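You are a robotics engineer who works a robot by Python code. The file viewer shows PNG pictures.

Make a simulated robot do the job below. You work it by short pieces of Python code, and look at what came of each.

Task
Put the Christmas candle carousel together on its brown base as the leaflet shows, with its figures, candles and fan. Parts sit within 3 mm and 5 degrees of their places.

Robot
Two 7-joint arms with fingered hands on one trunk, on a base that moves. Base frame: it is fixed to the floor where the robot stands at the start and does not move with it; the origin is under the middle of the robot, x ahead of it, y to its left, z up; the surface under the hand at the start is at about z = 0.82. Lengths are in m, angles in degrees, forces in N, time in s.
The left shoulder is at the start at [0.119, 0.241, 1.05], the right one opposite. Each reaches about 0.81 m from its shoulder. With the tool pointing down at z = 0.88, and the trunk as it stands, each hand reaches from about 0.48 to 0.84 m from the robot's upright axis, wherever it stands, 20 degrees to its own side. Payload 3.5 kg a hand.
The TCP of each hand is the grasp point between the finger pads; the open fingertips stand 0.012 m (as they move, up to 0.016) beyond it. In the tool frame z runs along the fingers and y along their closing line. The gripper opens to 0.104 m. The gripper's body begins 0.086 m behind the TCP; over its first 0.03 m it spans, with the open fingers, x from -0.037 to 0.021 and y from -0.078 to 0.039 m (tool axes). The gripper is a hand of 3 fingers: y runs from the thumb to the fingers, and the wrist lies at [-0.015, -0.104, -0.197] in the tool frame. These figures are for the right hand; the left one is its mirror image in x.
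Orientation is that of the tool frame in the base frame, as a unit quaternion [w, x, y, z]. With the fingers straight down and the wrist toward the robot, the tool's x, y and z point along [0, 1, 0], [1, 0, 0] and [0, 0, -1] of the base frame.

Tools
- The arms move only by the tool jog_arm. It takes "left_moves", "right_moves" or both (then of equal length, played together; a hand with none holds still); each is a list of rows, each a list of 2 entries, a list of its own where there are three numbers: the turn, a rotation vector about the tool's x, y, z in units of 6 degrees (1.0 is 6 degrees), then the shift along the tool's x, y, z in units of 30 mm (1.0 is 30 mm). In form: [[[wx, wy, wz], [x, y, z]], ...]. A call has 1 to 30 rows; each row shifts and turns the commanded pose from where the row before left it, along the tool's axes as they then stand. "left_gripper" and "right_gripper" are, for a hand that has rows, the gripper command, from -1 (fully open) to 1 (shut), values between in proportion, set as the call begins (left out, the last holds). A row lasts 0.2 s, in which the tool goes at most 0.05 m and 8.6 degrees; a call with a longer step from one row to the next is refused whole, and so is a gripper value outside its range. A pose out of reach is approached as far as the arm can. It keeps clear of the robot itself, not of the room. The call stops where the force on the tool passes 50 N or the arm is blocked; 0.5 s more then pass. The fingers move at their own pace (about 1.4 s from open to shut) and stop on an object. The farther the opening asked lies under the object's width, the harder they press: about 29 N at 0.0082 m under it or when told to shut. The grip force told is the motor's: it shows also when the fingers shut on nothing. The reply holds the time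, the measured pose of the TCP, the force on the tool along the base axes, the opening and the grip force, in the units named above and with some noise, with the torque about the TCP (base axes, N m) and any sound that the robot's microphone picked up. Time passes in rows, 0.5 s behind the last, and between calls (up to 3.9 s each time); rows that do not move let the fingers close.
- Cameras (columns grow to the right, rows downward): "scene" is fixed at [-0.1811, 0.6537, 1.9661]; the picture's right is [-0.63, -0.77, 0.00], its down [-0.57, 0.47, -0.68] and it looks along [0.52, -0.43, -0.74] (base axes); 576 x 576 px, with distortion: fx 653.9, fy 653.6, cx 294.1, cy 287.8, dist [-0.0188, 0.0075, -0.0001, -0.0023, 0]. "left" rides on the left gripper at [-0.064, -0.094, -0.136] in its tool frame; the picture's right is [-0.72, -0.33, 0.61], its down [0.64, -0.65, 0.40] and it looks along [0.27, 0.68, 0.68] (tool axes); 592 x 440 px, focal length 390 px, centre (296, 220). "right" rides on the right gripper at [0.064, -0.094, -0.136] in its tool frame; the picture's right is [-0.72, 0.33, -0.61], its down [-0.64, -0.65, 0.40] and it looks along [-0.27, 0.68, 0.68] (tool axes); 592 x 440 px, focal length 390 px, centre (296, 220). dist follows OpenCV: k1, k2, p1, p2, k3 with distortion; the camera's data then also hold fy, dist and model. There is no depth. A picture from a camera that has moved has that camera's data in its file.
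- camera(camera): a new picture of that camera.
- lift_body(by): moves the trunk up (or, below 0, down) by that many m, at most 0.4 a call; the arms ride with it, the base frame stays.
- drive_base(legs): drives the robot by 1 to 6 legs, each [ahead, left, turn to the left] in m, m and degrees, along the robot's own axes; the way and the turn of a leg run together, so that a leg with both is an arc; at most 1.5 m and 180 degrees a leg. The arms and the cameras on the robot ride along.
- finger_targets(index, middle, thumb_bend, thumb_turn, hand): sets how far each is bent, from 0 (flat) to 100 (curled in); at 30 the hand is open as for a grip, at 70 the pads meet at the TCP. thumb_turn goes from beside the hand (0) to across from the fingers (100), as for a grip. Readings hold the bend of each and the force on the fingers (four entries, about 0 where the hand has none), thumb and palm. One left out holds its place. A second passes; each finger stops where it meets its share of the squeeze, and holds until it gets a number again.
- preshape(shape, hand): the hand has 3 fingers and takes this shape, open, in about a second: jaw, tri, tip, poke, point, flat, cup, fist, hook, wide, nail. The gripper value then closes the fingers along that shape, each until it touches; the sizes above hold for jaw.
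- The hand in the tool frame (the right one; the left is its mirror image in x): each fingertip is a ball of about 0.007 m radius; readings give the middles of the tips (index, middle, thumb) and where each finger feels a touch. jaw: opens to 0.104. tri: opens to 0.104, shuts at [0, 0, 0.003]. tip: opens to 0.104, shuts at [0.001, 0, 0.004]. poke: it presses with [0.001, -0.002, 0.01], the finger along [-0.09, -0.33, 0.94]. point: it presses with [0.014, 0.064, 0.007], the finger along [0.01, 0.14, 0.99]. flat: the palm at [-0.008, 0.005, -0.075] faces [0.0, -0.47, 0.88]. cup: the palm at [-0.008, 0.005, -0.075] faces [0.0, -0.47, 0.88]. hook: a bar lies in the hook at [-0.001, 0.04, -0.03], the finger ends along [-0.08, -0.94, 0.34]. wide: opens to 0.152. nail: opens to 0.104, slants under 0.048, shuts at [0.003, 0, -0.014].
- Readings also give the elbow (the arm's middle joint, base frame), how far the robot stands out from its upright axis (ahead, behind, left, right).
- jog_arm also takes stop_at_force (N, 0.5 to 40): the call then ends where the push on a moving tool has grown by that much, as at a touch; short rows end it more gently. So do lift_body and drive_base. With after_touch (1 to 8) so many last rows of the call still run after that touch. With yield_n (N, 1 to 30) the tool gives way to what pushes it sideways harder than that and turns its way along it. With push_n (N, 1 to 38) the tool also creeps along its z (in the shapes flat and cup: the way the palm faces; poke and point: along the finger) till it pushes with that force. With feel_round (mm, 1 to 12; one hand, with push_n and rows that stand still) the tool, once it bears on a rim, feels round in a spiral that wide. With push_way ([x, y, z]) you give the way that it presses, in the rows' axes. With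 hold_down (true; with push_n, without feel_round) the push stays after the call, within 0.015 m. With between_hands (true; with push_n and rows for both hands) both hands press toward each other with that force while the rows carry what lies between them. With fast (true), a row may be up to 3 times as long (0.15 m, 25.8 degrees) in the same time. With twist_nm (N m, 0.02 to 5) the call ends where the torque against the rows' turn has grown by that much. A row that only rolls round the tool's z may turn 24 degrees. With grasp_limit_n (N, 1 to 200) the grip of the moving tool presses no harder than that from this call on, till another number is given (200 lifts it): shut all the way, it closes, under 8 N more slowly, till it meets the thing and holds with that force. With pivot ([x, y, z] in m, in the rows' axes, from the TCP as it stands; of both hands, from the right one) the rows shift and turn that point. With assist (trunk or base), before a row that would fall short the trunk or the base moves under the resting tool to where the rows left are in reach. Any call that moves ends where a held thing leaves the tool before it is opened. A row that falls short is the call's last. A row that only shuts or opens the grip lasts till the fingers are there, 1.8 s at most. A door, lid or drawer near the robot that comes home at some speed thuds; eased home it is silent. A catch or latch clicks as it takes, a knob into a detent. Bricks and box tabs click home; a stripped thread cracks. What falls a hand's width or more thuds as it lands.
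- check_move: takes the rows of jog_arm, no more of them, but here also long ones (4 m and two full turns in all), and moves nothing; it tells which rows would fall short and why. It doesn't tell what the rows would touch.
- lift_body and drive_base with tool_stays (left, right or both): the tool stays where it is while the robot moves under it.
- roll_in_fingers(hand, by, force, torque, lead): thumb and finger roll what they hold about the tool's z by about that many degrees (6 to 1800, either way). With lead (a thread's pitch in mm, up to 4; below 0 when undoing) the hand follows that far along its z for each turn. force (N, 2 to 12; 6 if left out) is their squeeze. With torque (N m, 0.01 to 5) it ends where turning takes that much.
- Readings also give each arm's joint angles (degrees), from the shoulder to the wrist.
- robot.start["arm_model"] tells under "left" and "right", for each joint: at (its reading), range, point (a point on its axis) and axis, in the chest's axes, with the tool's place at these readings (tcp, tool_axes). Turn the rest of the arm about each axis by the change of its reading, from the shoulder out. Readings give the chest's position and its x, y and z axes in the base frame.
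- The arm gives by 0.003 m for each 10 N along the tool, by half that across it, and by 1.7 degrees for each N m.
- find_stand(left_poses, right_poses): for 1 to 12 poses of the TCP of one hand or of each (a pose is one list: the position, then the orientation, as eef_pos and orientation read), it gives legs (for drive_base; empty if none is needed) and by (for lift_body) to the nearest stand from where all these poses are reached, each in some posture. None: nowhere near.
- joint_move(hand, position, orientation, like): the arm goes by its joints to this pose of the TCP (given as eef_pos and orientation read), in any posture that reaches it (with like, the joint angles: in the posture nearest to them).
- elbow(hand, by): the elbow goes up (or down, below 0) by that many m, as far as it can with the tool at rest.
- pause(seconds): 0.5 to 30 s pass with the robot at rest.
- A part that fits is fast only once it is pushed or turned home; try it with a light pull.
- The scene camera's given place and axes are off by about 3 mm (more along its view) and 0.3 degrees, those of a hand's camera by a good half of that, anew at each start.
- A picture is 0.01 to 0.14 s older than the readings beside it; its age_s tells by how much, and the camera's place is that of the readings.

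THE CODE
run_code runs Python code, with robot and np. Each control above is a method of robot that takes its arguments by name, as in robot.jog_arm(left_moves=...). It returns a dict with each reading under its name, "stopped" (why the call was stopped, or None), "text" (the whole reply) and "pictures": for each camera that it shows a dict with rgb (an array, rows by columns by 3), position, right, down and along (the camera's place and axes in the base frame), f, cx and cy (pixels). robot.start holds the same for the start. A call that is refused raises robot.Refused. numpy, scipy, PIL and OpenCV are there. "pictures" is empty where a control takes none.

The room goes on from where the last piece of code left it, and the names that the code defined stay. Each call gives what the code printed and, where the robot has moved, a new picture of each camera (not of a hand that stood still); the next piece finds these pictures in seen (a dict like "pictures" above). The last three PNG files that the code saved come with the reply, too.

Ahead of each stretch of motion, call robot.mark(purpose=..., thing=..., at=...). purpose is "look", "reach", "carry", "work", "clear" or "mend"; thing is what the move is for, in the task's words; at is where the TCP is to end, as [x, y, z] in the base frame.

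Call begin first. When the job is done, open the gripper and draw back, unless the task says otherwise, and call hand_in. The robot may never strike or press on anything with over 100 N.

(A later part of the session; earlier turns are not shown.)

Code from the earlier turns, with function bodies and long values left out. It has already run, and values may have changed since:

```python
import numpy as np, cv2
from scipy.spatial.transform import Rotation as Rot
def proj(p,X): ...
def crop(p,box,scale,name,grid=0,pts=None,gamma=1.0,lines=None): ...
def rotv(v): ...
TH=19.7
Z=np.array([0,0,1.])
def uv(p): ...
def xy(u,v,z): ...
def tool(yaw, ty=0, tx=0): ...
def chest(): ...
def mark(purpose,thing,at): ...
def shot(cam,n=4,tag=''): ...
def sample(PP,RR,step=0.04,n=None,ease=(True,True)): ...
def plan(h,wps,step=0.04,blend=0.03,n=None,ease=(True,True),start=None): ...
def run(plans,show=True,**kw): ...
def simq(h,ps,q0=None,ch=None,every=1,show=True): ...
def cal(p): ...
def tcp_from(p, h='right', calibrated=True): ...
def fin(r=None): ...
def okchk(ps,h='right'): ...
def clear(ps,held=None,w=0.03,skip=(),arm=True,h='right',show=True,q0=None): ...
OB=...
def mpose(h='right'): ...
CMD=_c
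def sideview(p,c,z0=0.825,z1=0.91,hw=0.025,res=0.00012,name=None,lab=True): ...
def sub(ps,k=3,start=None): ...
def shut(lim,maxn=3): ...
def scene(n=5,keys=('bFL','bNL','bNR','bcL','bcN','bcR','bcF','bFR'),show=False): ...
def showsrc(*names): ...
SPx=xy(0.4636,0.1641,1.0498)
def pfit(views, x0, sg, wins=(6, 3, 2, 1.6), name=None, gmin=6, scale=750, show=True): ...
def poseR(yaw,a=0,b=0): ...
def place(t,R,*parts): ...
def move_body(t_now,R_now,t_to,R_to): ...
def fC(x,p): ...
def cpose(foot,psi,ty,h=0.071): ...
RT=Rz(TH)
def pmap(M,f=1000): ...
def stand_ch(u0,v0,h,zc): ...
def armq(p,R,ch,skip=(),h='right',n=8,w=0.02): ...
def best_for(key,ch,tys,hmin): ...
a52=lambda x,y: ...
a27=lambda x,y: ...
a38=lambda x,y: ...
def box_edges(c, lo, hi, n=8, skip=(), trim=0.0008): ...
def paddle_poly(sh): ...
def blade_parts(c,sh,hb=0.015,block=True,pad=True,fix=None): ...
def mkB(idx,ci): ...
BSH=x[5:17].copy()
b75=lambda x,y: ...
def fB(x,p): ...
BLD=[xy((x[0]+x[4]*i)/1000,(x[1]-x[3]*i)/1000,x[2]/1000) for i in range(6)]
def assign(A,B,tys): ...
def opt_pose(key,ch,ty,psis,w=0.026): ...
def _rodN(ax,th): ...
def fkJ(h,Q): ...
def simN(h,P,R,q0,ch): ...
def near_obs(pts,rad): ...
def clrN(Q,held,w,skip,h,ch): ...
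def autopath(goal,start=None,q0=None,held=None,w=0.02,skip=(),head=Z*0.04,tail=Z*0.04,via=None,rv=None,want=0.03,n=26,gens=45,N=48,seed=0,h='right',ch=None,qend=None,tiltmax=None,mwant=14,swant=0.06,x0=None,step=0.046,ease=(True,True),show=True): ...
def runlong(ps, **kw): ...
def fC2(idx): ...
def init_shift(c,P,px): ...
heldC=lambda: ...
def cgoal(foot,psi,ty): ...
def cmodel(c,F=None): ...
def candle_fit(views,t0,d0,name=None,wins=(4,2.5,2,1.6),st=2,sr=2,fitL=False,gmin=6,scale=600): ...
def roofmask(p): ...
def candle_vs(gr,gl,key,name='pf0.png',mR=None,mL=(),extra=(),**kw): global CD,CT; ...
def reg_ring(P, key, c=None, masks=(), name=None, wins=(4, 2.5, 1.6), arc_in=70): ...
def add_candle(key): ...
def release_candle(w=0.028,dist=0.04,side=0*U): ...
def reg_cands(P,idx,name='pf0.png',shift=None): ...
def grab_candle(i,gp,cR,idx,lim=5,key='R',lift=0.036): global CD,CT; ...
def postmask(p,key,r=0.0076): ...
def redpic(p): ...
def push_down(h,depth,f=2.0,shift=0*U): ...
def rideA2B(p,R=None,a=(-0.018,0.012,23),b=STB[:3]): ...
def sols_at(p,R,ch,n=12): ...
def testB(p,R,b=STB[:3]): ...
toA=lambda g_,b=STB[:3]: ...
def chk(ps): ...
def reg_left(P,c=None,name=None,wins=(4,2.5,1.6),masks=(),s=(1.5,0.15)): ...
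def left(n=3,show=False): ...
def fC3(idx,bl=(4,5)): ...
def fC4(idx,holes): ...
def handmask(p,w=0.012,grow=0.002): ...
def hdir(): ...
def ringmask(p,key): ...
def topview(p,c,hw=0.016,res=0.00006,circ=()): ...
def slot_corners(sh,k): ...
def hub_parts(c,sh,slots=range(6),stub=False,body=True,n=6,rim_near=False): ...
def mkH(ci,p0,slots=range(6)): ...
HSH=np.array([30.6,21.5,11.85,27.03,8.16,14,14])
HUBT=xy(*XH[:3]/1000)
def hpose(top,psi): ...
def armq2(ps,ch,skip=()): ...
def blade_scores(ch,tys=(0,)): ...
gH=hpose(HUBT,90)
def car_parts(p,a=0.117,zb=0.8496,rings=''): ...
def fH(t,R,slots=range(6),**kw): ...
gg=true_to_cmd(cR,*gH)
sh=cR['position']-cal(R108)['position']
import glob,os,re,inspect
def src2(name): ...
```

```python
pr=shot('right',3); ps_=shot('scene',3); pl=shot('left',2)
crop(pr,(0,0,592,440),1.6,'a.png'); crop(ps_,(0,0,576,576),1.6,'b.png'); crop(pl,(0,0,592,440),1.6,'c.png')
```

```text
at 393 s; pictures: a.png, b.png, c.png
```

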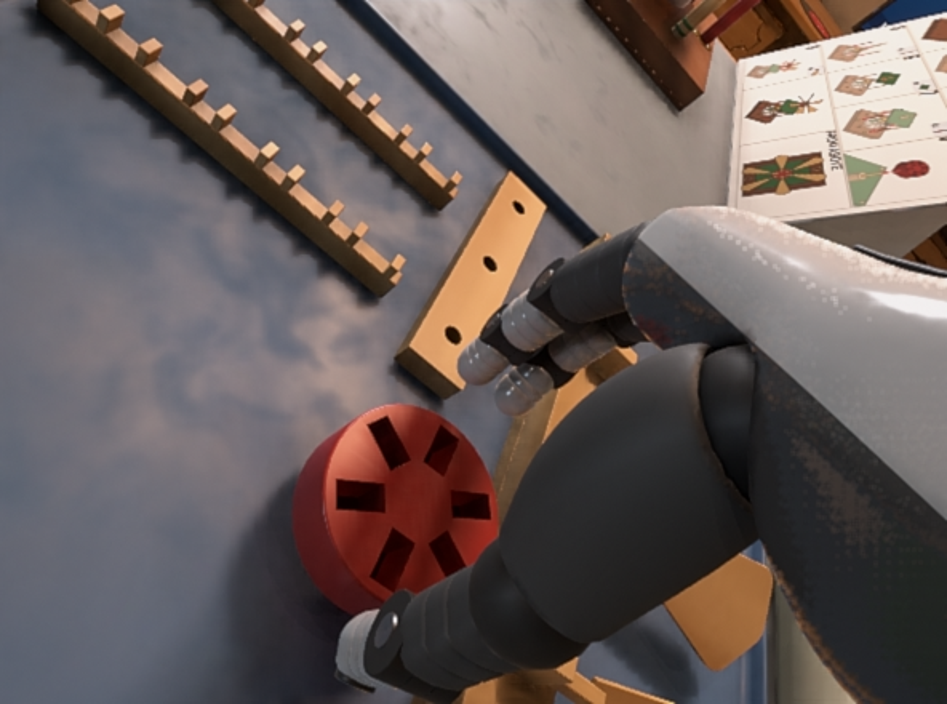

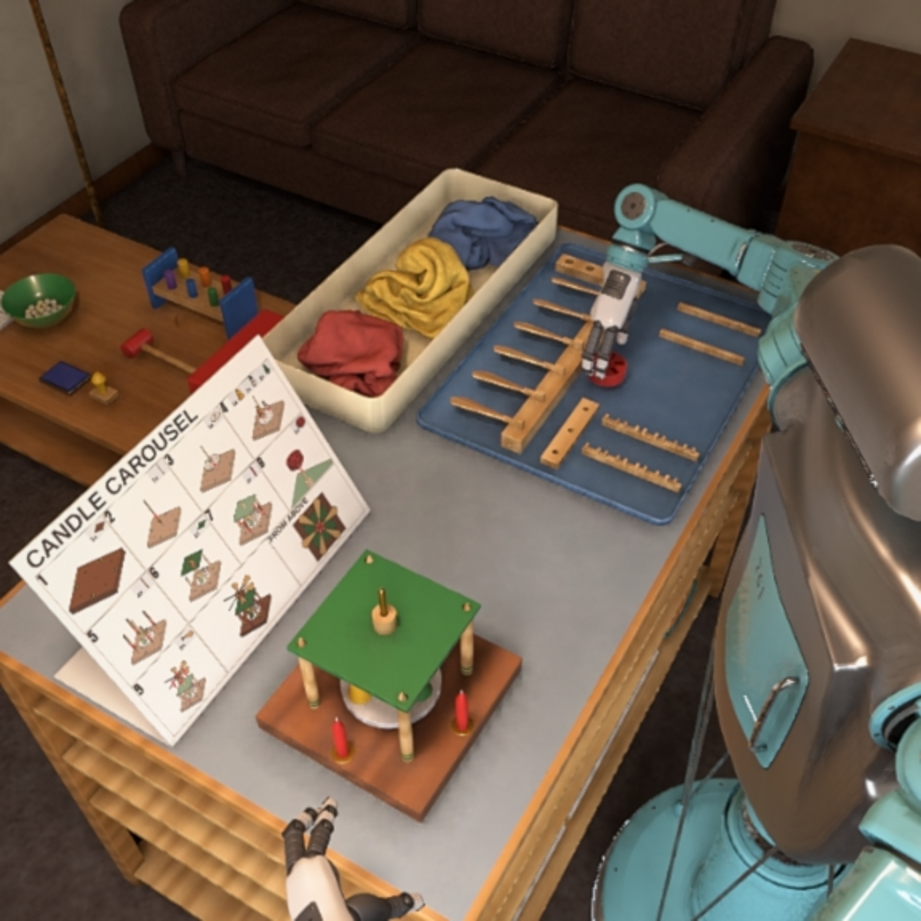

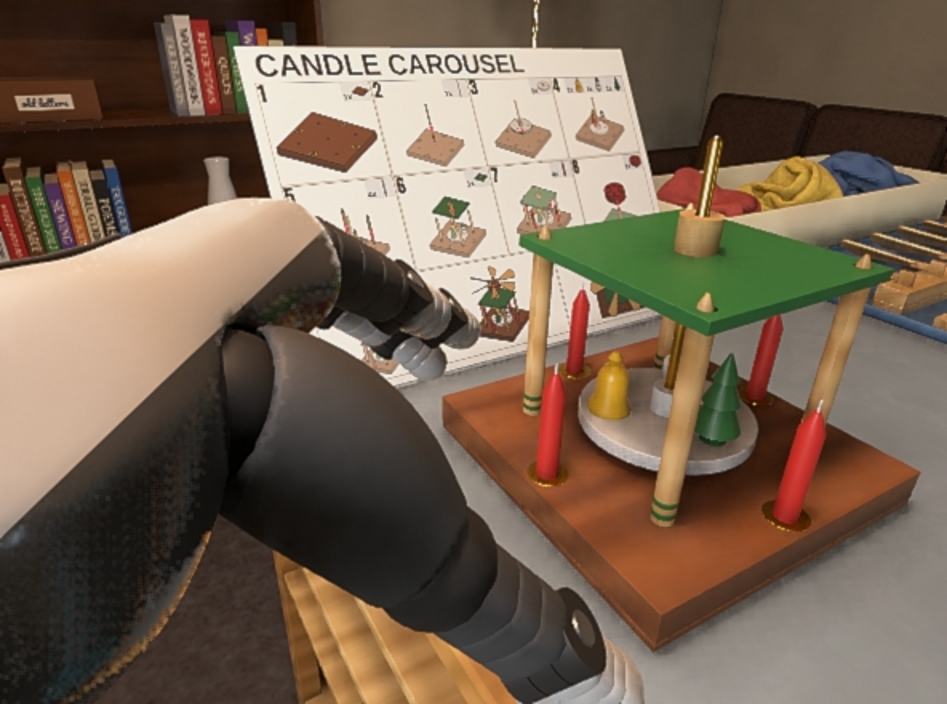

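```python
ps=plan('right',[gg],step=0.012)
print(len(ps), okchk(ps)); clear(ps,None,0.078,skip=('hub',))
r=run({'right':ps},stop_at_force=3); fin()
pr=shot('right',3); crop(pr,(100,150,450,440),3,'a.png')
```

```text
4 True
clear: hand-tray 6@3, hand-frack 10@3, hand-brack 18@3, hand-table 19@3, hand-bl2 27@3, hand-cradle 39@3
t=394.2 stopped=None
  right uv [ 0.488  -0.4813  0.8537] F [0.4, -0.1, 0.0] M [0.02, 0.02, 0.0] w 0.0785 gf 0.0 q [-32.8, 58.6, 47.6, 63.7, 102.9, -92.7, -105.5]
  >> right joints allow a turn about the tool's z of: [330.0, -80.0]
   right n 4 meas-cmd mm [-0.7 -0.7 -0.4] deg [0.   0.16 0.01]
  tips [[0.0062, 0.044, 0.0038], [-0.0108, 0.0452, 0.0043], [-0.0004, -0.0458, 0.0026]] ff [0.1, 0.0, 0.0, 0.0, 0.0, 0.1] bend [41.0, 41.0, 39.0, 99.0] touch None
at 394 s; pictures: scene, right, a.png
```

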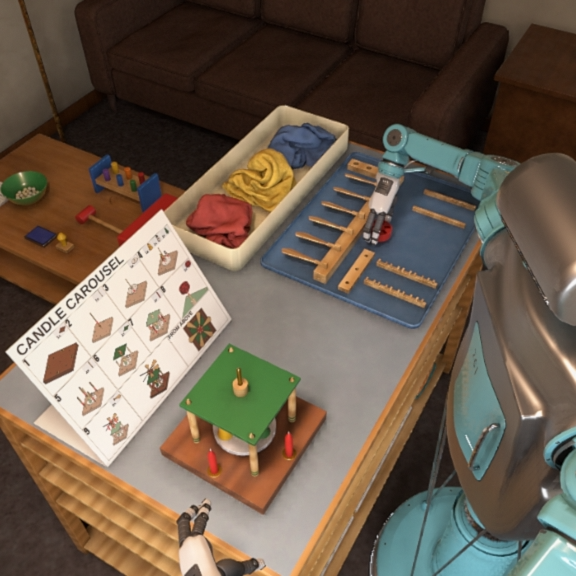

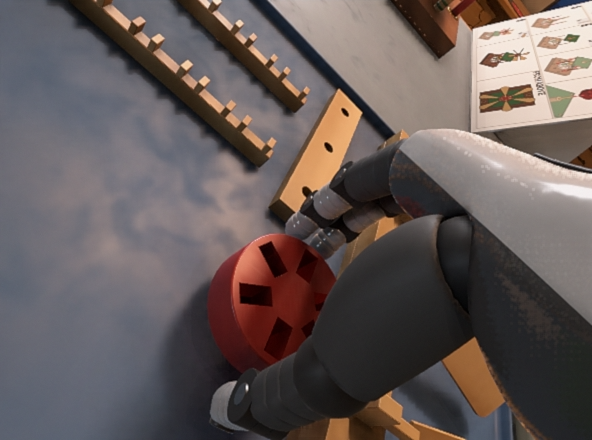

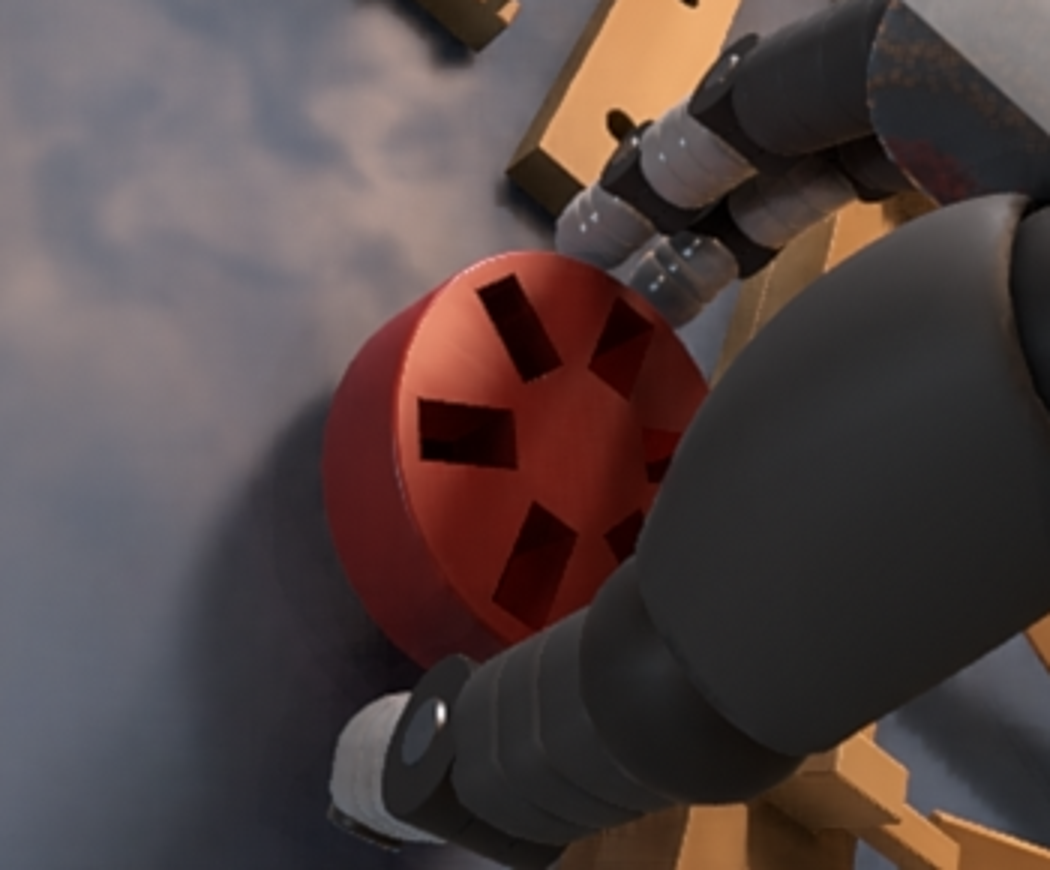

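```python
def px3(L,box=(100,150),s=3): return [(box[0]+a/s,box[1]+b/s) for a,b in L]
HMh=[px3([(720,370),(690,430),(650,510),(630,560),(580,610),(470,655),(330,690),(320,870),(1050,870),(1050,190),(900,220),(780,290)])]
def hub_tool(p,t0,R0,masks,name='a.png',wins=(5,3,2,1.6),sr=(3,3,3),st=3,**kw):
    c=cal(p)
    def fn(x,pp):
        t=t0+x[:3]/1000; R=rotv(np.radians(x[3:6]))@R0
        P,T=place(t,R,*hub_parts(R.T@(pp['position']-t),HSH,**kw)); return pp,P,T
    x,sd=pfit([(c,fn,masks)],np.zeros(6),[st]*3+list(sr),wins=wins,name=name)
    t=t0+x[:3]/1000; R=rotv(np.radians(x[3:6]))@R0
    pt,Rt=tcp_from(p); ot=Rt.T@(t-pt); oR=Rt.T@R
    print('world',uv(t).round(4),'rot(uv)',uv(np.degrees(Rot.from_matrix(R@RT.T).as_rotvec())).round(2),'sd',sd.round(2))
    print('tool',(ot*1000).round(2),'axis',oR[:,2].round(4))
    return t,R,ot,oR
t,R,ot,oR=hub_tool(pr,HUBT,poseR(1.15),HMh,rim_near=True)
```

```text
pfit med 0.26 n [156]
world [ 0.4908 -0.4809  0.8606] rot(uv) [-0.08  0.6   1.5 ] sd [0.03 0.11 0.15 0.12 0.17 0.11]
tool [-4.31  2.59 -5.19] axis [-0.0057 -0.0005 -1.    ]
at 394 s; pictures: a.png
```

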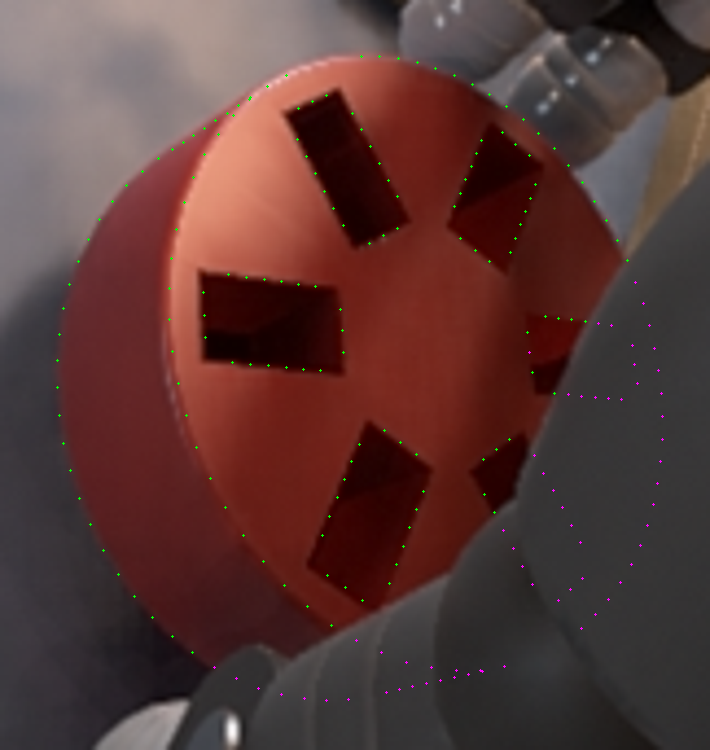

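```python
shut(9)
pr=shot('right',3); crop(pr,(100,150,450,440),3,'a.png')
```

```text
t=396.1 stopped=None
  right uv [ 0.4879 -0.4806  0.8552] F [0.0, 0.4, 0.2] M [0.02, 0.03, 0.0] w 0.0548 gf 9.2 q [-32.8, 58.6, 47.6, 64.0, 102.9, -92.7, -105.4]
  >> right joints allow a turn about the tool's z of: [330.0, -80.0]
   right n 2 meas-cmd mm [-0.3  0.5  0.5] deg [0.04 0.07 0.18]
  tips [[0.0062, 0.0328, 0.0047], [-0.0108, 0.0324, 0.0042], [-0.0002, -0.0361, 0.0029]] ff [5.4, 3.6, 0.0, 0.0, 7.7, 0.0] bend [50.0, 50.0, 48.0, 100.0] touch [[0.004, 0.0297, 0.0042], [-0.009, 0.0285, 0.004], [0.0002, -0.0324, 0.0025]]
at 396 s; pictures: scene, right, a.png
```

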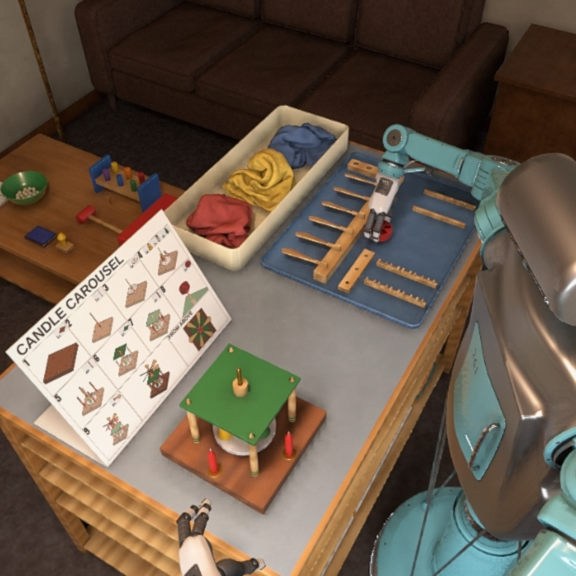

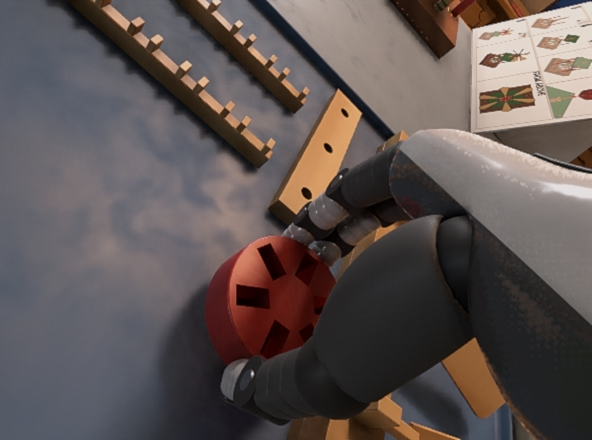

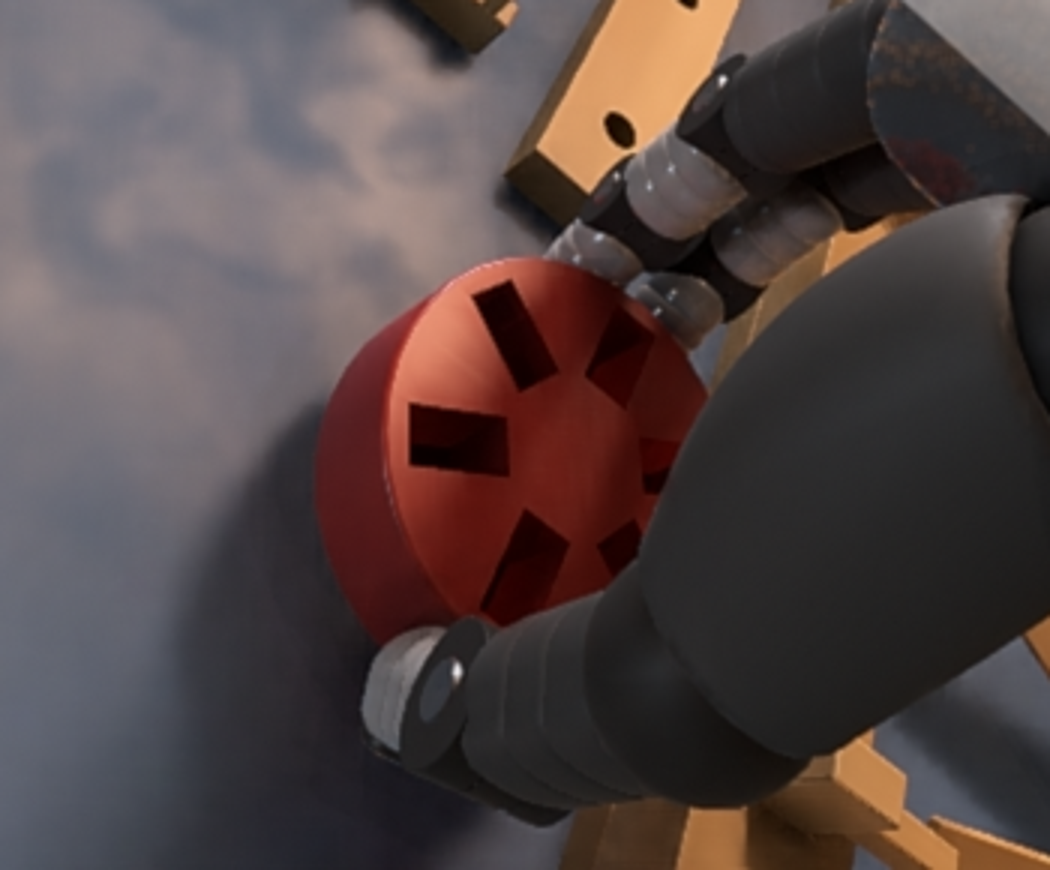

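```python
HMh=[px3([(720,370),(690,430),(650,510),(630,560),(580,605),(490,612),(350,630),(320,870),(1050,870),(1050,190),(900,220),(780,290)])]
t,R,ot,oR=hub_tool(pr,t+np.array([0,0,0]),R,HMh,rim_near=True)
print(uv(SPx), CMD['right'][0], mpose('right')[0])
for psi in (90,30):
    g=hpose(xy(0.4636,0.1641,1.092),psi-1.5)
    print(psi,[s for s in sols_at(g[0],g[1],chest())])
print({k:OB[k] for k in ('spindle','boss','roof','lfing','lthumb','hub')})
```

```text
pfit med 0.24 n [147]
world [ 0.4924 -0.4824  0.8609] rot(uv) [ 1.03 -0.36  0.13] sd [0.03 0.12 0.17 0.13 0.17 0.11]
tool [-4.01  0.84 -5.15] axis [ 0.0074 -0.0189 -0.9998]
[0.4636 0.1641 1.0498] [ 0.6219 -0.2878  0.8535] [ 0.6216 -0.2875  0.8539]
90 [array([ 79.4473,  28.5175, -52.6618,  96.4682,  74.1811, -82.5701,   2.996 ]), array([ 137.6029,   23.9394, -136.4803,   96.4682,  -42.1762,   28.1156,  164.8663])]
30 [array([113.7784,  25.473 , -98.0658, 104.4704,  67.7477, -81.4384,  85.7914]), array([ 113.7784,   25.473 ,  -98.0658,  104.4704, -112.2523,   81.4384,  -94.2086])]
{'spindle': ('c', array([0.3811, 0.3107, 0.8496]), array([0.3814, 0.3107, 1.0502]), 0.004), 'boss': ('c', array([0.3811, 0.3108, 0.985 ]), array([0.3811, 0.3108, 0.985 ]), 0.014), 'roof': ('b', array([0.3811, 0.3108, 0.9788]), array([[ 0.9415, -0.3371,  0.    ],
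       [ 0.3371,  0.9415,  0.    ],
       [ 0.    ,  0.    ,  1.    ]]), array([0.079, 0.079, 0.004])), 'lfing': ('c', array([0.2291, 0.4867, 1.0039]), array([0.1717, 0.5532, 1.0645]), 0.022), 'lthumb': ('c', array([0.1168, 0.4676, 0.9731]), array([0.1146, 0.5435, 1.0488]), 0.015), 'hub': ('c', array([ 0.6222, -0.2875,  0.831 ]), array([ 0.6222, -0.2875,  0.831 ]), 0.031)}
at 396 s; pictures: a.png
```

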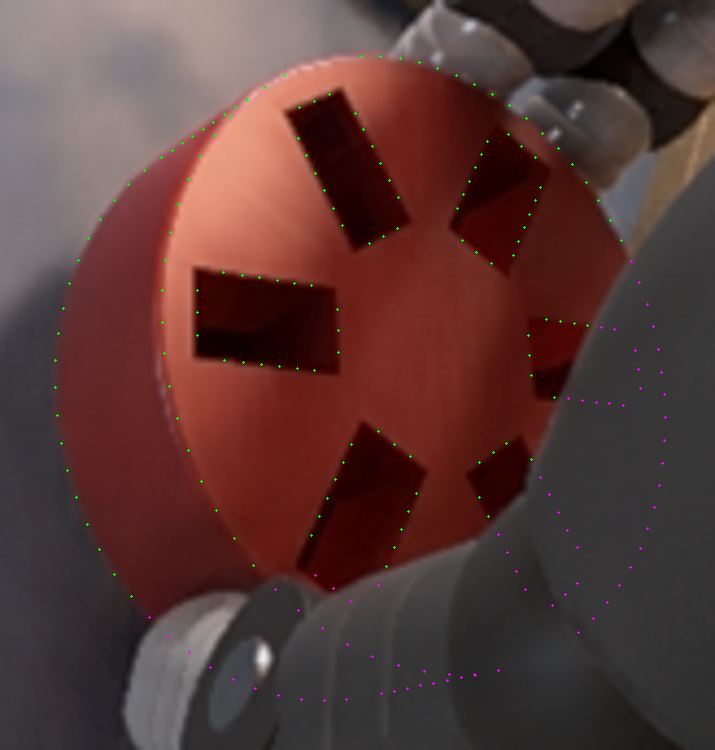

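```python
HSH=np.array([30.0,21.1,11.6,26.5,8.0,13.7,13.7])
t,R,ot,oR=hub_tool(pr,t,R,HMh,rim_near=True,name=None)
HOT,HOR=ot.copy(),oR.copy()
OB.pop('hub',None)
top=xy(0.4636,0.1641,1.0505+0.035+0.009)
Rh=poseR(0); Rt=Rh@HOR.T; goal=(top-Rt@HOT,Rt)
print(uv(goal[0]), uv(np.degrees(Rot.from_matrix(Rt@tool(TH+90,0).T).as_rotvec())))
heldH=[(HOT+np.array([0.018*np.cos(a),0.018*np.sin(a),0.011]),HOT+np.array([0.018*np.cos(a+1.047),0.018*np.sin(a+1.047),0.011]),0.012) for a in np.arange(6)*1.047]+[(HOT+np.array([0,0,0.015]),HOT+np.array([0,0,0.022]),0.013)]
ps=autopath(goal,held=heldH,w=0.055,head=Z*0.04,tail=Z*0.025,via=[xy(0.48,-0.40,0.96),xy(0.47,-0.17,1.08),xy(0.465,0.05,1.125)],tiltmax=(np.array([0,0,-1.]),8),qend=np.array([79,28,-53,96,74,-82,3.]),j2max=60,gens=40)
print(okchk(ps)); clear(sub(ps),heldH,0.055); _=simq('right',ps,every=2)
```

```text
pfit med 0.24 n [147]
world [ 0.4911 -0.4841  0.8634] rot(uv) [ 1.04 -0.39  0.12] sd [0.03 0.12 0.17 0.13 0.17 0.11]
tool [-2.72 -0.93 -7.64] axis [ 0.0077 -0.0192 -0.9998]
[0.4608 0.1649 1.0869] [-1.0979  0.4439  0.0215]
autopath cost 10.1 rows 19 clear 5 self 106 margin 20 err 0.0000 len 0.75 qend [ 73.  21. -40.  95.  67. -94.  -2.]
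True
clear: held-tray -3@0, held-brack 5@0, held-spindle 5@56, held-table 10@0, hand-tray 12@0, held-bl3 19@0
0 [ 0.488 -0.475  0.87 ] [ -35.   58.   51.   68.  103.  -94. -102.] err 0.000 self 0.160 elbow [ 0.24 -0.5   1.1 ]
2 [ 0.482 -0.404  0.897] [-38.  52.  56.  89. 103. -89. -87.] err 0.000 self 0.152 elbow [ 0.21 -0.5   1.09]
4 [ 0.477 -0.317  0.901] [-36.  50.  50. 105. 101. -80. -73.] err 0.000 self 0.147 elbow [ 0.2  -0.49  1.07]
6 [ 0.475 -0.231  0.892] [-30.  52.  36. 114.  95. -69. -62.] err 0.000 self 0.150 elbow [ 0.22 -0.48  1.06]
8 [ 0.478 -0.144  0.889] [-16.  59.  15. 118.  88. -59. -48.] err 0.000 self 0.158 elbow [ 0.28 -0.47  1.07]
10 [ 0.486 -0.067  0.926] [ 11.  61.  -8. 119.  81. -62. -32.] err 0.000 self 0.159 elbow [ 0.34 -0.43  1.07]
12 [ 0.491 -0.008  0.99 ] [ 36.  53. -20. 119.  76. -75. -19.] err 0.000 self 0.149 elbow [ 0.38 -0.36  1.06]
14 [0.486 0.054 1.05 ] [ 56.  41. -29. 113.  73. -87.  -9.] err 0.000 self 0.135 elbow [ 0.43 -0.28  1.08]
16 [0.471 0.128 1.092] [ 70.  27. -37. 101.  70. -94.  -3.] err 0.000 self 0.117 elbow [ 0.44 -0.19  1.11]
18 [0.461 0.165 1.087] [ 73.  21. -40.  95.  67. -93.  -2.] err 0.000 self 0.107 elbow [ 0.44 -0.16  1.12]
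at 396 s; pictures: scene
```

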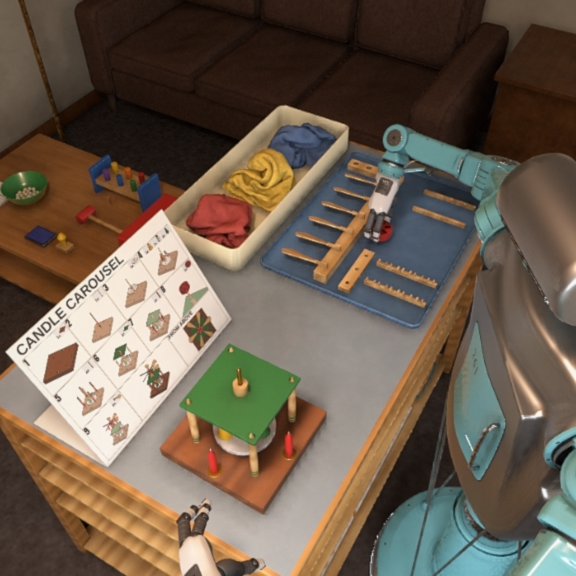

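```python
p0,R0=CMD['right']
wps=[(p0+Z*0.045,R0),(xy(0.475,-0.25,1.0),R0),(xy(0.463,0.02,1.10),goal[1]),(goal[0]+Z*0.016,goal[1]),goal]
ps=plan('right',wps,step=0.046,blend=0.035)
print(len(ps),okchk(ps)); clear(sub(ps),heldH,0.055); _=simq('right',ps,every=2)
```

```text
18 True
clear: held-tray -3@0, held-brack 5@0, held-spindle 5@53, held-table 10@0, hand-tray 13@0, held-bl3 18@0
0 [ 0.489 -0.481  0.872] [ -35.   59.   52.   66.  103.  -94. -103.] err 0.000 self 0.161 elbow [ 0.24 -0.5   1.1 ]
2 [ 0.485 -0.426  0.923] [-40.  56.  60.  86. 104. -95. -87.] err 0.000 self 0.158 elbow [ 0.22 -0.5   1.1 ]
4 [ 0.48  -0.343  0.959] [-39.  57.  59. 103. 105. -90. -69.] err 0.000 self 0.159 elbow [ 0.23 -0.5   1.11]
6 [ 0.476 -0.259  0.996] [-37.  64.  56. 116. 106. -83. -52.] err 0.000 self 0.166 elbow [ 0.26 -0.5   1.12]
8 [ 0.472 -0.175  1.028] [-33.  77.  49. 122. 107. -72. -35.] err 0.000 self 0.177 elbow [ 0.31 -0.49  1.17]
10 [ 0.468 -0.089  1.059] [-33.  98.  45. 123. 111. -56. -23.] err 0.000 self 0.177 elbow [ 0.37 -0.45  1.25]
12 [ 0.464 -0.004  1.091] [-37. 119.  48. 118. 118. -46. -14.] err 0.000 self 0.158 elbow [ 0.4  -0.37  1.32]
14 [0.462 0.085 1.101] [-43. 137.  53. 107. 122. -41.  -9.] err 0.000 self 0.134 elbow [ 0.42 -0.28  1.35]
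16 [0.461 0.161 1.1  ] [-56. 147.  68.  95. 114. -46.  -3.] err 0.000 self 0.119 elbow [ 0.44 -0.22  1.33]
17 [0.461 0.165 1.087] [-59. 147.  70.  95. 111. -46.  -1.] err 0.000 self 0.120 elbow [ 0.45 -0.21  1.31]
at 396 s; pictures: scene
```

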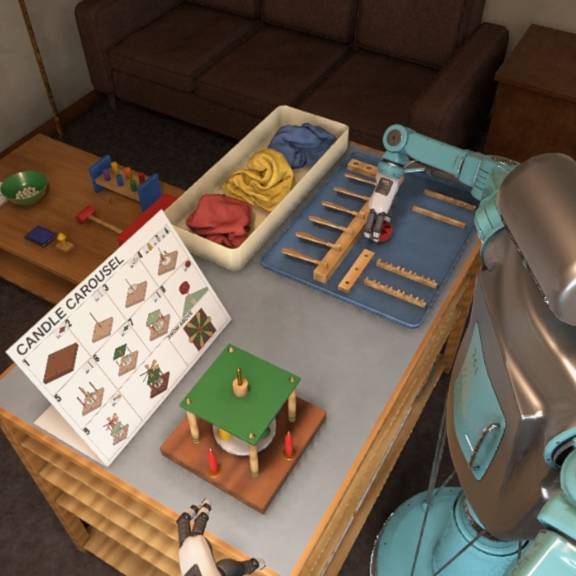

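```python
ps=sample(*autopath.curve,0.046,None,(True,True))
print(len(ps),okchk(ps)); clear(sub(ps)[6:-6],heldH,0.055,skip=('tray','table'),arm=False); clear(ps,None,0.055,skip=('tray','table','frack','brack'))
for p,R_ in ps: print(uv(p).round(3), round(np.degrees(np.arccos(-R_[2,2])),1))
```

```text
19 True
clear: hand-spindle 24@43, held-bl2 24@0, held-frack 26@0, held-spindle 27@44, held-brack 28@0, held-bl1 30@3
clear: hand-spindle 26@16, hand-bl2 31@0, hand-roof 40@13, hand-bl1 40@2, hand-bl3 43@0, hand-cradle 43@1
[ 0.488 -0.475  0.87 ] 0.2
[ 0.485 -0.446  0.888] 1.3
[ 0.482 -0.404  0.897] 2.8
[ 0.479 -0.36   0.901] 4.2
[ 0.477 -0.317  0.901] 5.5
[ 0.475 -0.274  0.897] 6.4
[ 0.475 -0.231  0.892] 7.2
[ 0.476 -0.187  0.888] 7.7
[ 0.478 -0.144  0.889] 7.9
[ 0.482 -0.103  0.901] 7.9
[ 0.486 -0.067  0.926] 7.8
[ 0.489 -0.037  0.957] 7.5
[ 0.491 -0.008  0.99 ] 6.9
[0.49  0.022 1.021] 6.0
[0.486 0.054 1.05 ] 4.7
[0.479 0.09  1.074] 3.0
[0.471 0.128 1.092] 1.1
[0.463 0.156 1.096] 0.7
[0.461 0.165 1.087] 1.2
at 396 s; pictures: scene
```

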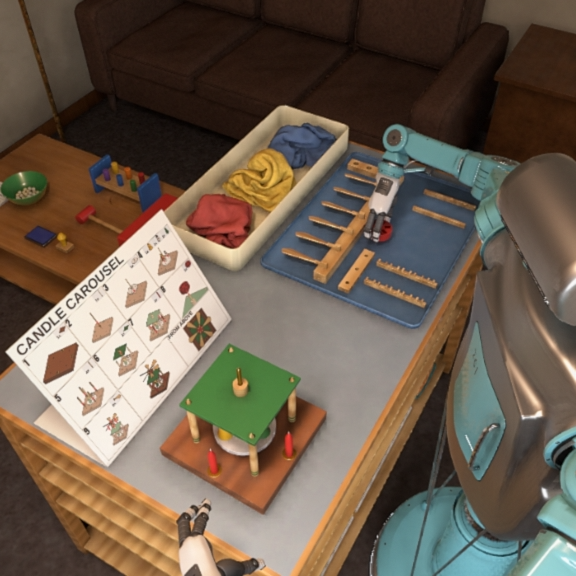

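```python
mark('carry','hub',goal[0]-Z*0.03)
r=run({'right':ps}); fin()
pr=shot('right',3); pl=left(3); pS=scene(5)
crop(pr,(0,0,592,440),1.6,'a.png'); crop(pl,(340,0,560,200),4.5,'b.png'); c=proj(pS,xy(0.4636,0.1641,1.06)[None])[0].astype(int); crop(pS,(c[0]-45,c[1]-45,c[0]+45,c[1]+45),9,'c.png')
```

```text
t=400.4 stopped=None
  right uv [0.4617 0.1652 1.0883] F [0.1, -0.3, -1.1] M [0.01, -0.01, -0.02] w 0.0544 gf 8.9 q [72.7, 20.9, -39.9, 94.3, 66.8, -93.5, -2.5]
  >> right joints allow a turn about the tool's z of: [170.0, -80.0]
   right n 19 meas-cmd mm [1.6 0.3 1.2] deg [ 0.01 -0.15  0.01]
  tips [[0.0076, 0.0322, 0.0044], [-0.0108, 0.0324, 0.0042], [0.0004, -0.038, 0.0036]] ff [4.5, 3.6, 0.0, 0.1, 7.8, 0.0] bend [50.0, 50.0, 48.0, 100.0] touch [[0.0054, 0.0278, 0.0046], [-0.0089, 0.0285, 0.0039], [-0.0002, -0.0328, 0.0032]]
at 400 s; pictures: scene, right, a.png, b.png, c.png
```

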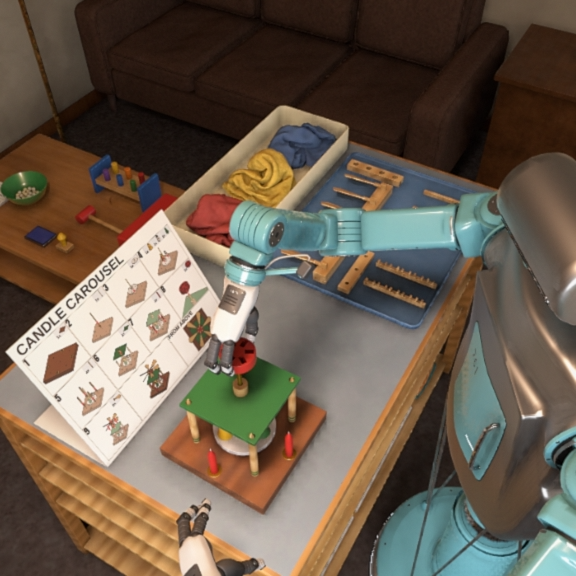

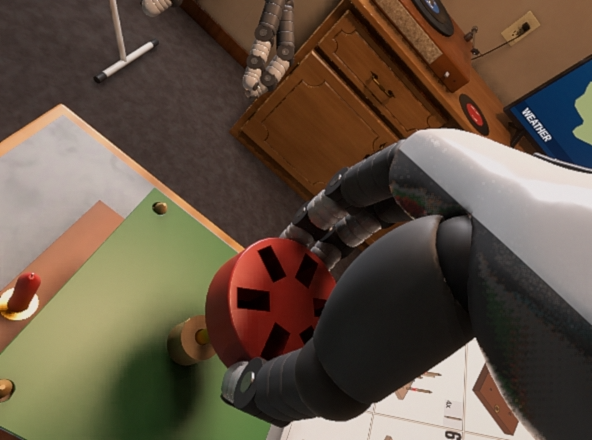

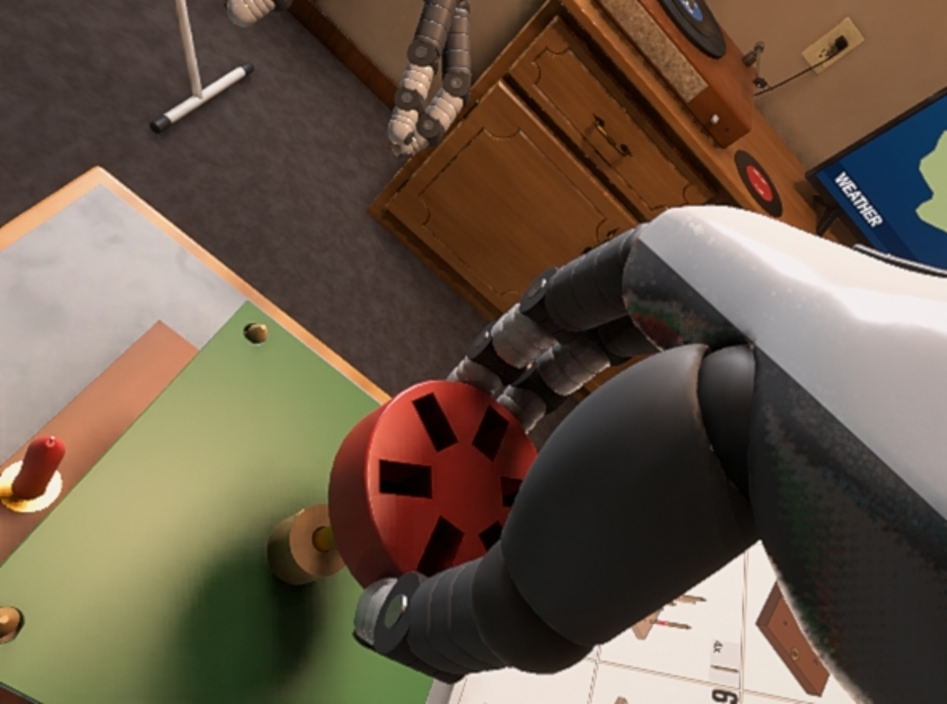

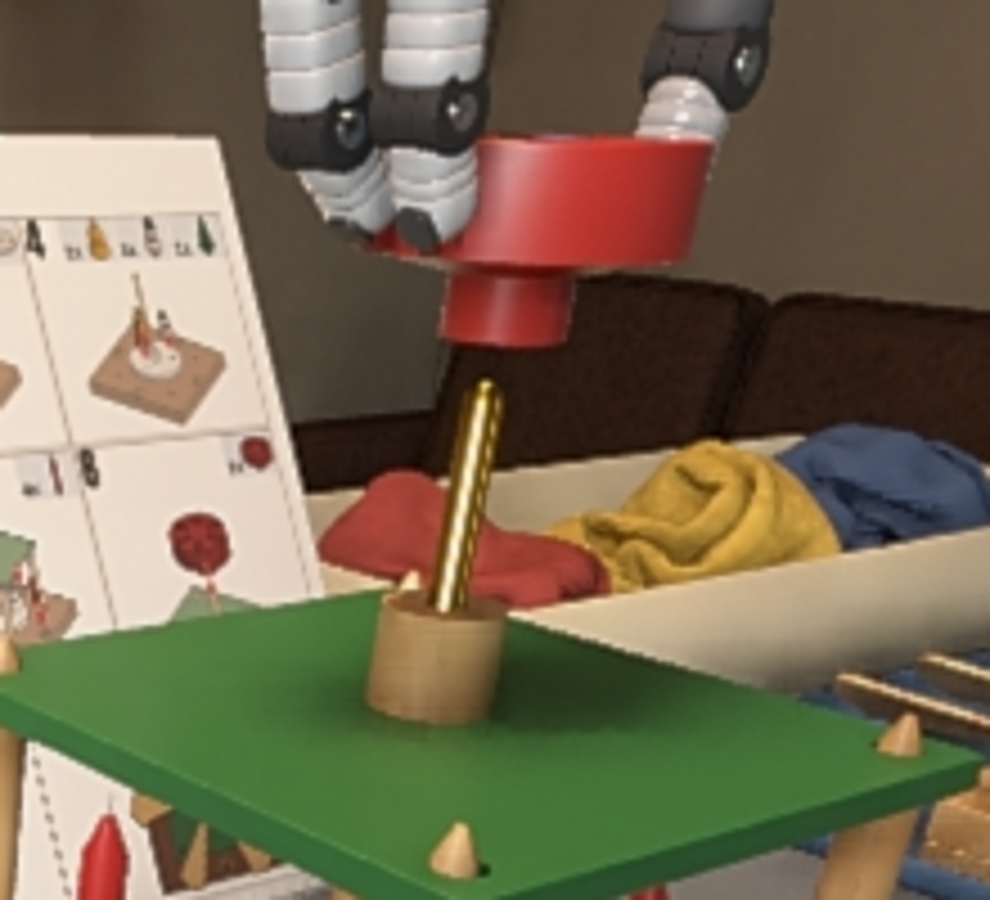

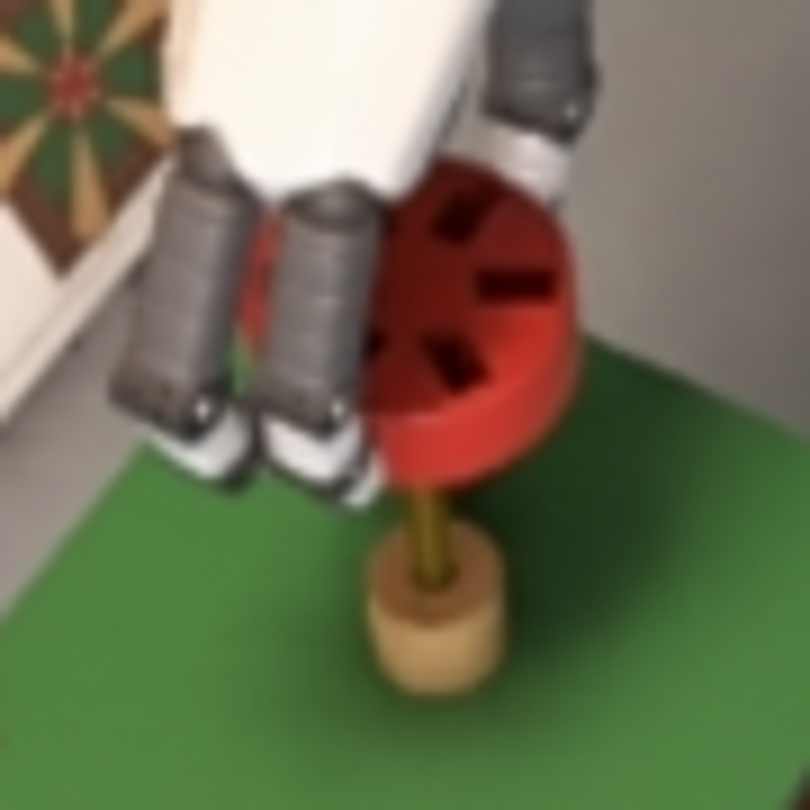

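```python
t_,R_,ot,oR=hub_tool(pr,mpose('right')[0]+mpose('right')[1]@HOT,mpose('right')[1]@HOR,HMh,rim_near=True,name=None)
HOT,HOR=ot.copy(),oR.copy()
def bx(L,box,s): return [(box[0]+a/s,box[1]+b/s) for a,b in L]
mL=[bx([(250,0),(495,0),(495,140),(480,250),(440,270),(330,265),(250,150)],(340,0),4.5),bx([(625,0),(790,0),(735,150),(630,146)],(340,0),4.5)]
c=proj(pS,xy(0.4636,0.1641,1.06)[None])[0].astype(int)
mS=[bx([(100,0),(490,0),(470,130),(400,210),(385,420),(395,490),(340,520),(100,480)],c-45,9),bx([(485,0),(610,0),(580,215),(490,160)],c-45,9)]
def hub_world(pl,pS,t0,R0,mL,mS,name='a.png',wins=(4,2.5,2,1.6),sR=(0.5,0.5,0.5),stub=True):
    def mk(isL):
        def fn(x,pp):
            t=t0+xy(*x[:3])/1000; R=rotv(np.radians(xy(*x[3:6])))@R0; s=HSH.copy(); s[5:7]+=x[6:8]
            cc=R.T@(pp['position']-t); el=np.degrees(np.arctan2(cc[2],np.hypot(*cc[:2])))
            P,T=place(t,R,*hub_parts(cc,s,slots=range(6) if el>15 else (),stub=stub and el<25,rim_near=True)); return pp,P,T
        return fn
    x,sd=pfit([(pl,mk(1),mL),(pS,mk(0),mS)],np.zeros(8),[3,3,3,*sR,1.5,1.5],wins=wins,name=name)
    t=t0+xy(*x[:3])/1000; R=rotv(np.radians(xy(*x[3:6])))@R0
    b=t-R[:,2]*(HSH[1]+HSH[6]+x[7])/1000
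    print('top',uv(t).round(4),'rot',uv(np.degrees(Rot.from_matrix(R@RT.T).as_rotvec())).round(2),'stub',(HSH[5:7]+x[6:8]).round(2),'sd',sd.round(2)); print('mouth-SP',((uv(b)-uv(SPx))*1000).round(2))
    return t,R,x
tH,RH,x=hub_world(pl,pS,t_,R_,mL,mS)
sv=sideview(pl,xy(0.4636,0.1641,0),1.0,1.1,0.04,0.00012,'b.png')
```

```text
pfit med 0.19 n [142]
world [0.4649 0.1612 1.0971] rot(uv) [0.11 0.19 0.27] sd [0.04 0.14 0.19 0.14 0.18 0.1 ]
tool [-3.19 -1.88 -7.75] axis [ 0.0019 -0.0229 -0.9997]
  pfit med 0.17 n [65, 110]
top [0.4644 0.161  1.0948] rot [0.77 0.39 0.25] stub [12.   15.53] sd [0.11 0.13 0.07 0.17 0.2  0.35 0.13 0.12]
mouth-SP [ 0.57 -2.59  8.35]
at 400 s; pictures: a.png, b.png
```

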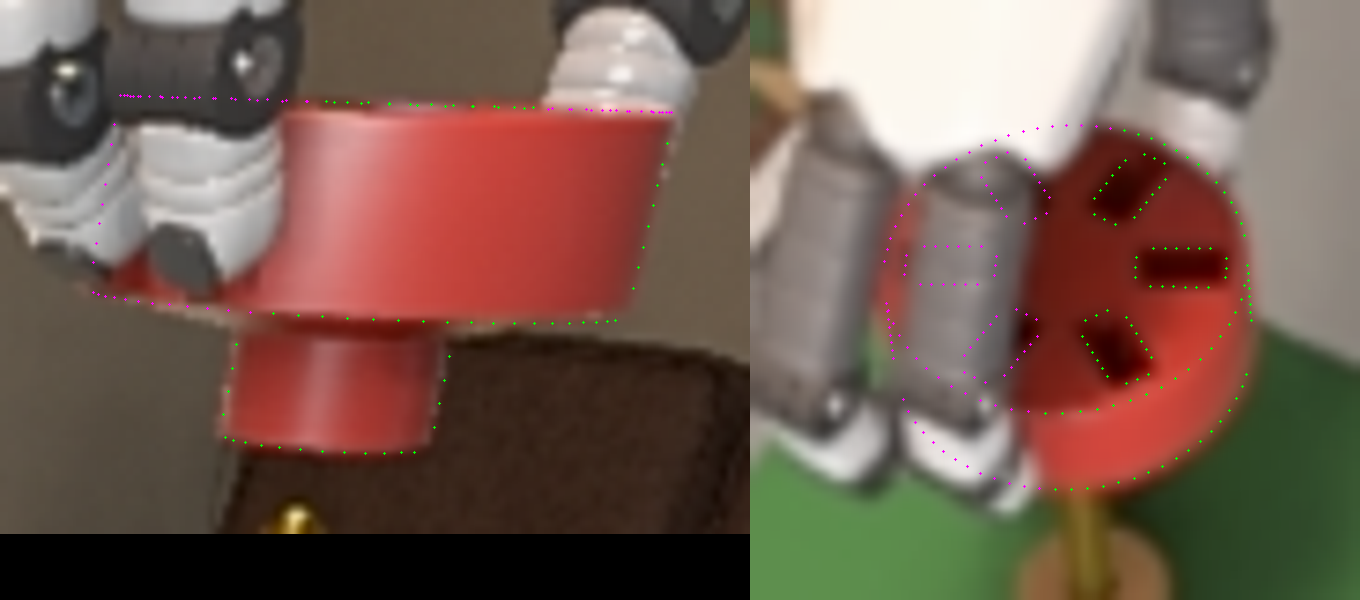

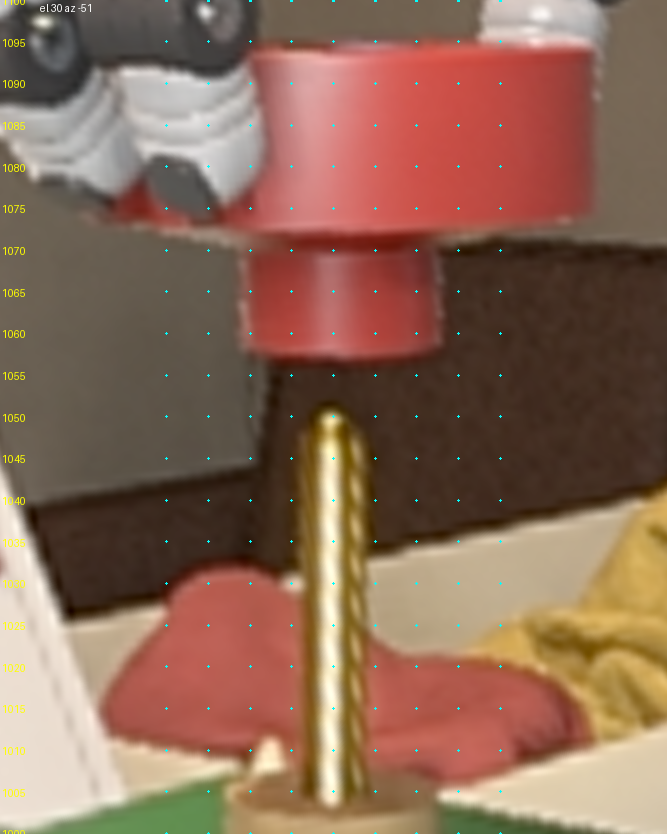

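```python
HSH[5:7]=(12.0,15.5); HH=(HSH[1]+HSH[6])/1000
Rav=rotv(np.radians(xy(0.45,0.3,0.25)))@RT
g=move_body(tH,Rav,xy(0.4636,0.1641,1.051+HH+0.0025),poseR(0))
print(uv(g[0]-CMD['right'][0])*1000)
ps=plan('right',[g],step=0.004); r=run({'right':ps},stop_at_force=2); fin()
pr=shot('right',3); pl=left(3); pS=scene(5)
t_,R_,ot,oR=hub_tool(pr,mpose('right')[0]+mpose('right')[1]@HOT,mpose('right')[1]@HOR,HMh,rim_near=True,name=None)
def shm(ms,p,d): 
    a=proj(p,np.array([tH,tH+d])); return [[(x_+a[1,0]-a[0,0],y_+a[1,1]-a[0,1]) for x_,y_ in m] for m in ms]
d=xy(0.4636,0.1641,1.051+HH+0.0025)-tH
tH2,RH2,x=hub_world(pl,pS,tH+d,R_,shm(mL,pl,d),shm(mS,pS,d))
sv=sideview(pl,xy(0.4636,0.1641,0),1.0,1.1,0.04,0.00012,'b.png')
```

```text
[-0.7615  3.0322 -4.715 ]
t=401.3 stopped=None
  right uv [0.4606 0.1683 1.0825] F [0.0, -0.1, 0.5] M [0.01, 0.0, -0.02] w 0.0544 gf 8.8 q [72.4, 20.6, -40.6, 94.5, 65.7, -93.2, -1.8]
  >> right joints allow a turn about the tool's z of: [170.0, -80.0]
   right n 2 meas-cmd mm [ 0.7 -0.   0.3] deg [ 0.13 -0.12 -0.33]
  tips [[0.0076, 0.0322, 0.0044], [-0.0108, 0.0324, 0.0042], [0.0004, -0.038, 0.0036]] ff [4.5, 3.5, 0.0, 0.1, 7.8, 0.0] bend [50.0, 50.0, 48.0, 100.0] touch [[0.0048, 0.0275, 0.0039], [-0.0095, 0.0289, 0.0031], [-0.0003, -0.0333, 0.0028]]
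  pfit med 0.20 n [142]
world [0.4624 0.1637 1.0927] rot(uv) [-0.31 -0.06 -0.21] sd [0.04 0.14 0.2  0.14 0.18 0.1 ]
tool [-3.16 -1.92 -7.81] axis [ 0.0015 -0.0215 -0.9998]
  pfit med 0.20 n [69, 110]
top [0.4627 0.1639 1.0896] rot [ 0.04  0.01 -0.2 ] stub [12.25 15.19] sd [0.13 0.15 0.17 0.26 0.29 0.34 0.13 0.16]
mouth-SP [-0.87 -0.15  3.48]
at 401 s; pictures: scene, right, a.png, b.png
```

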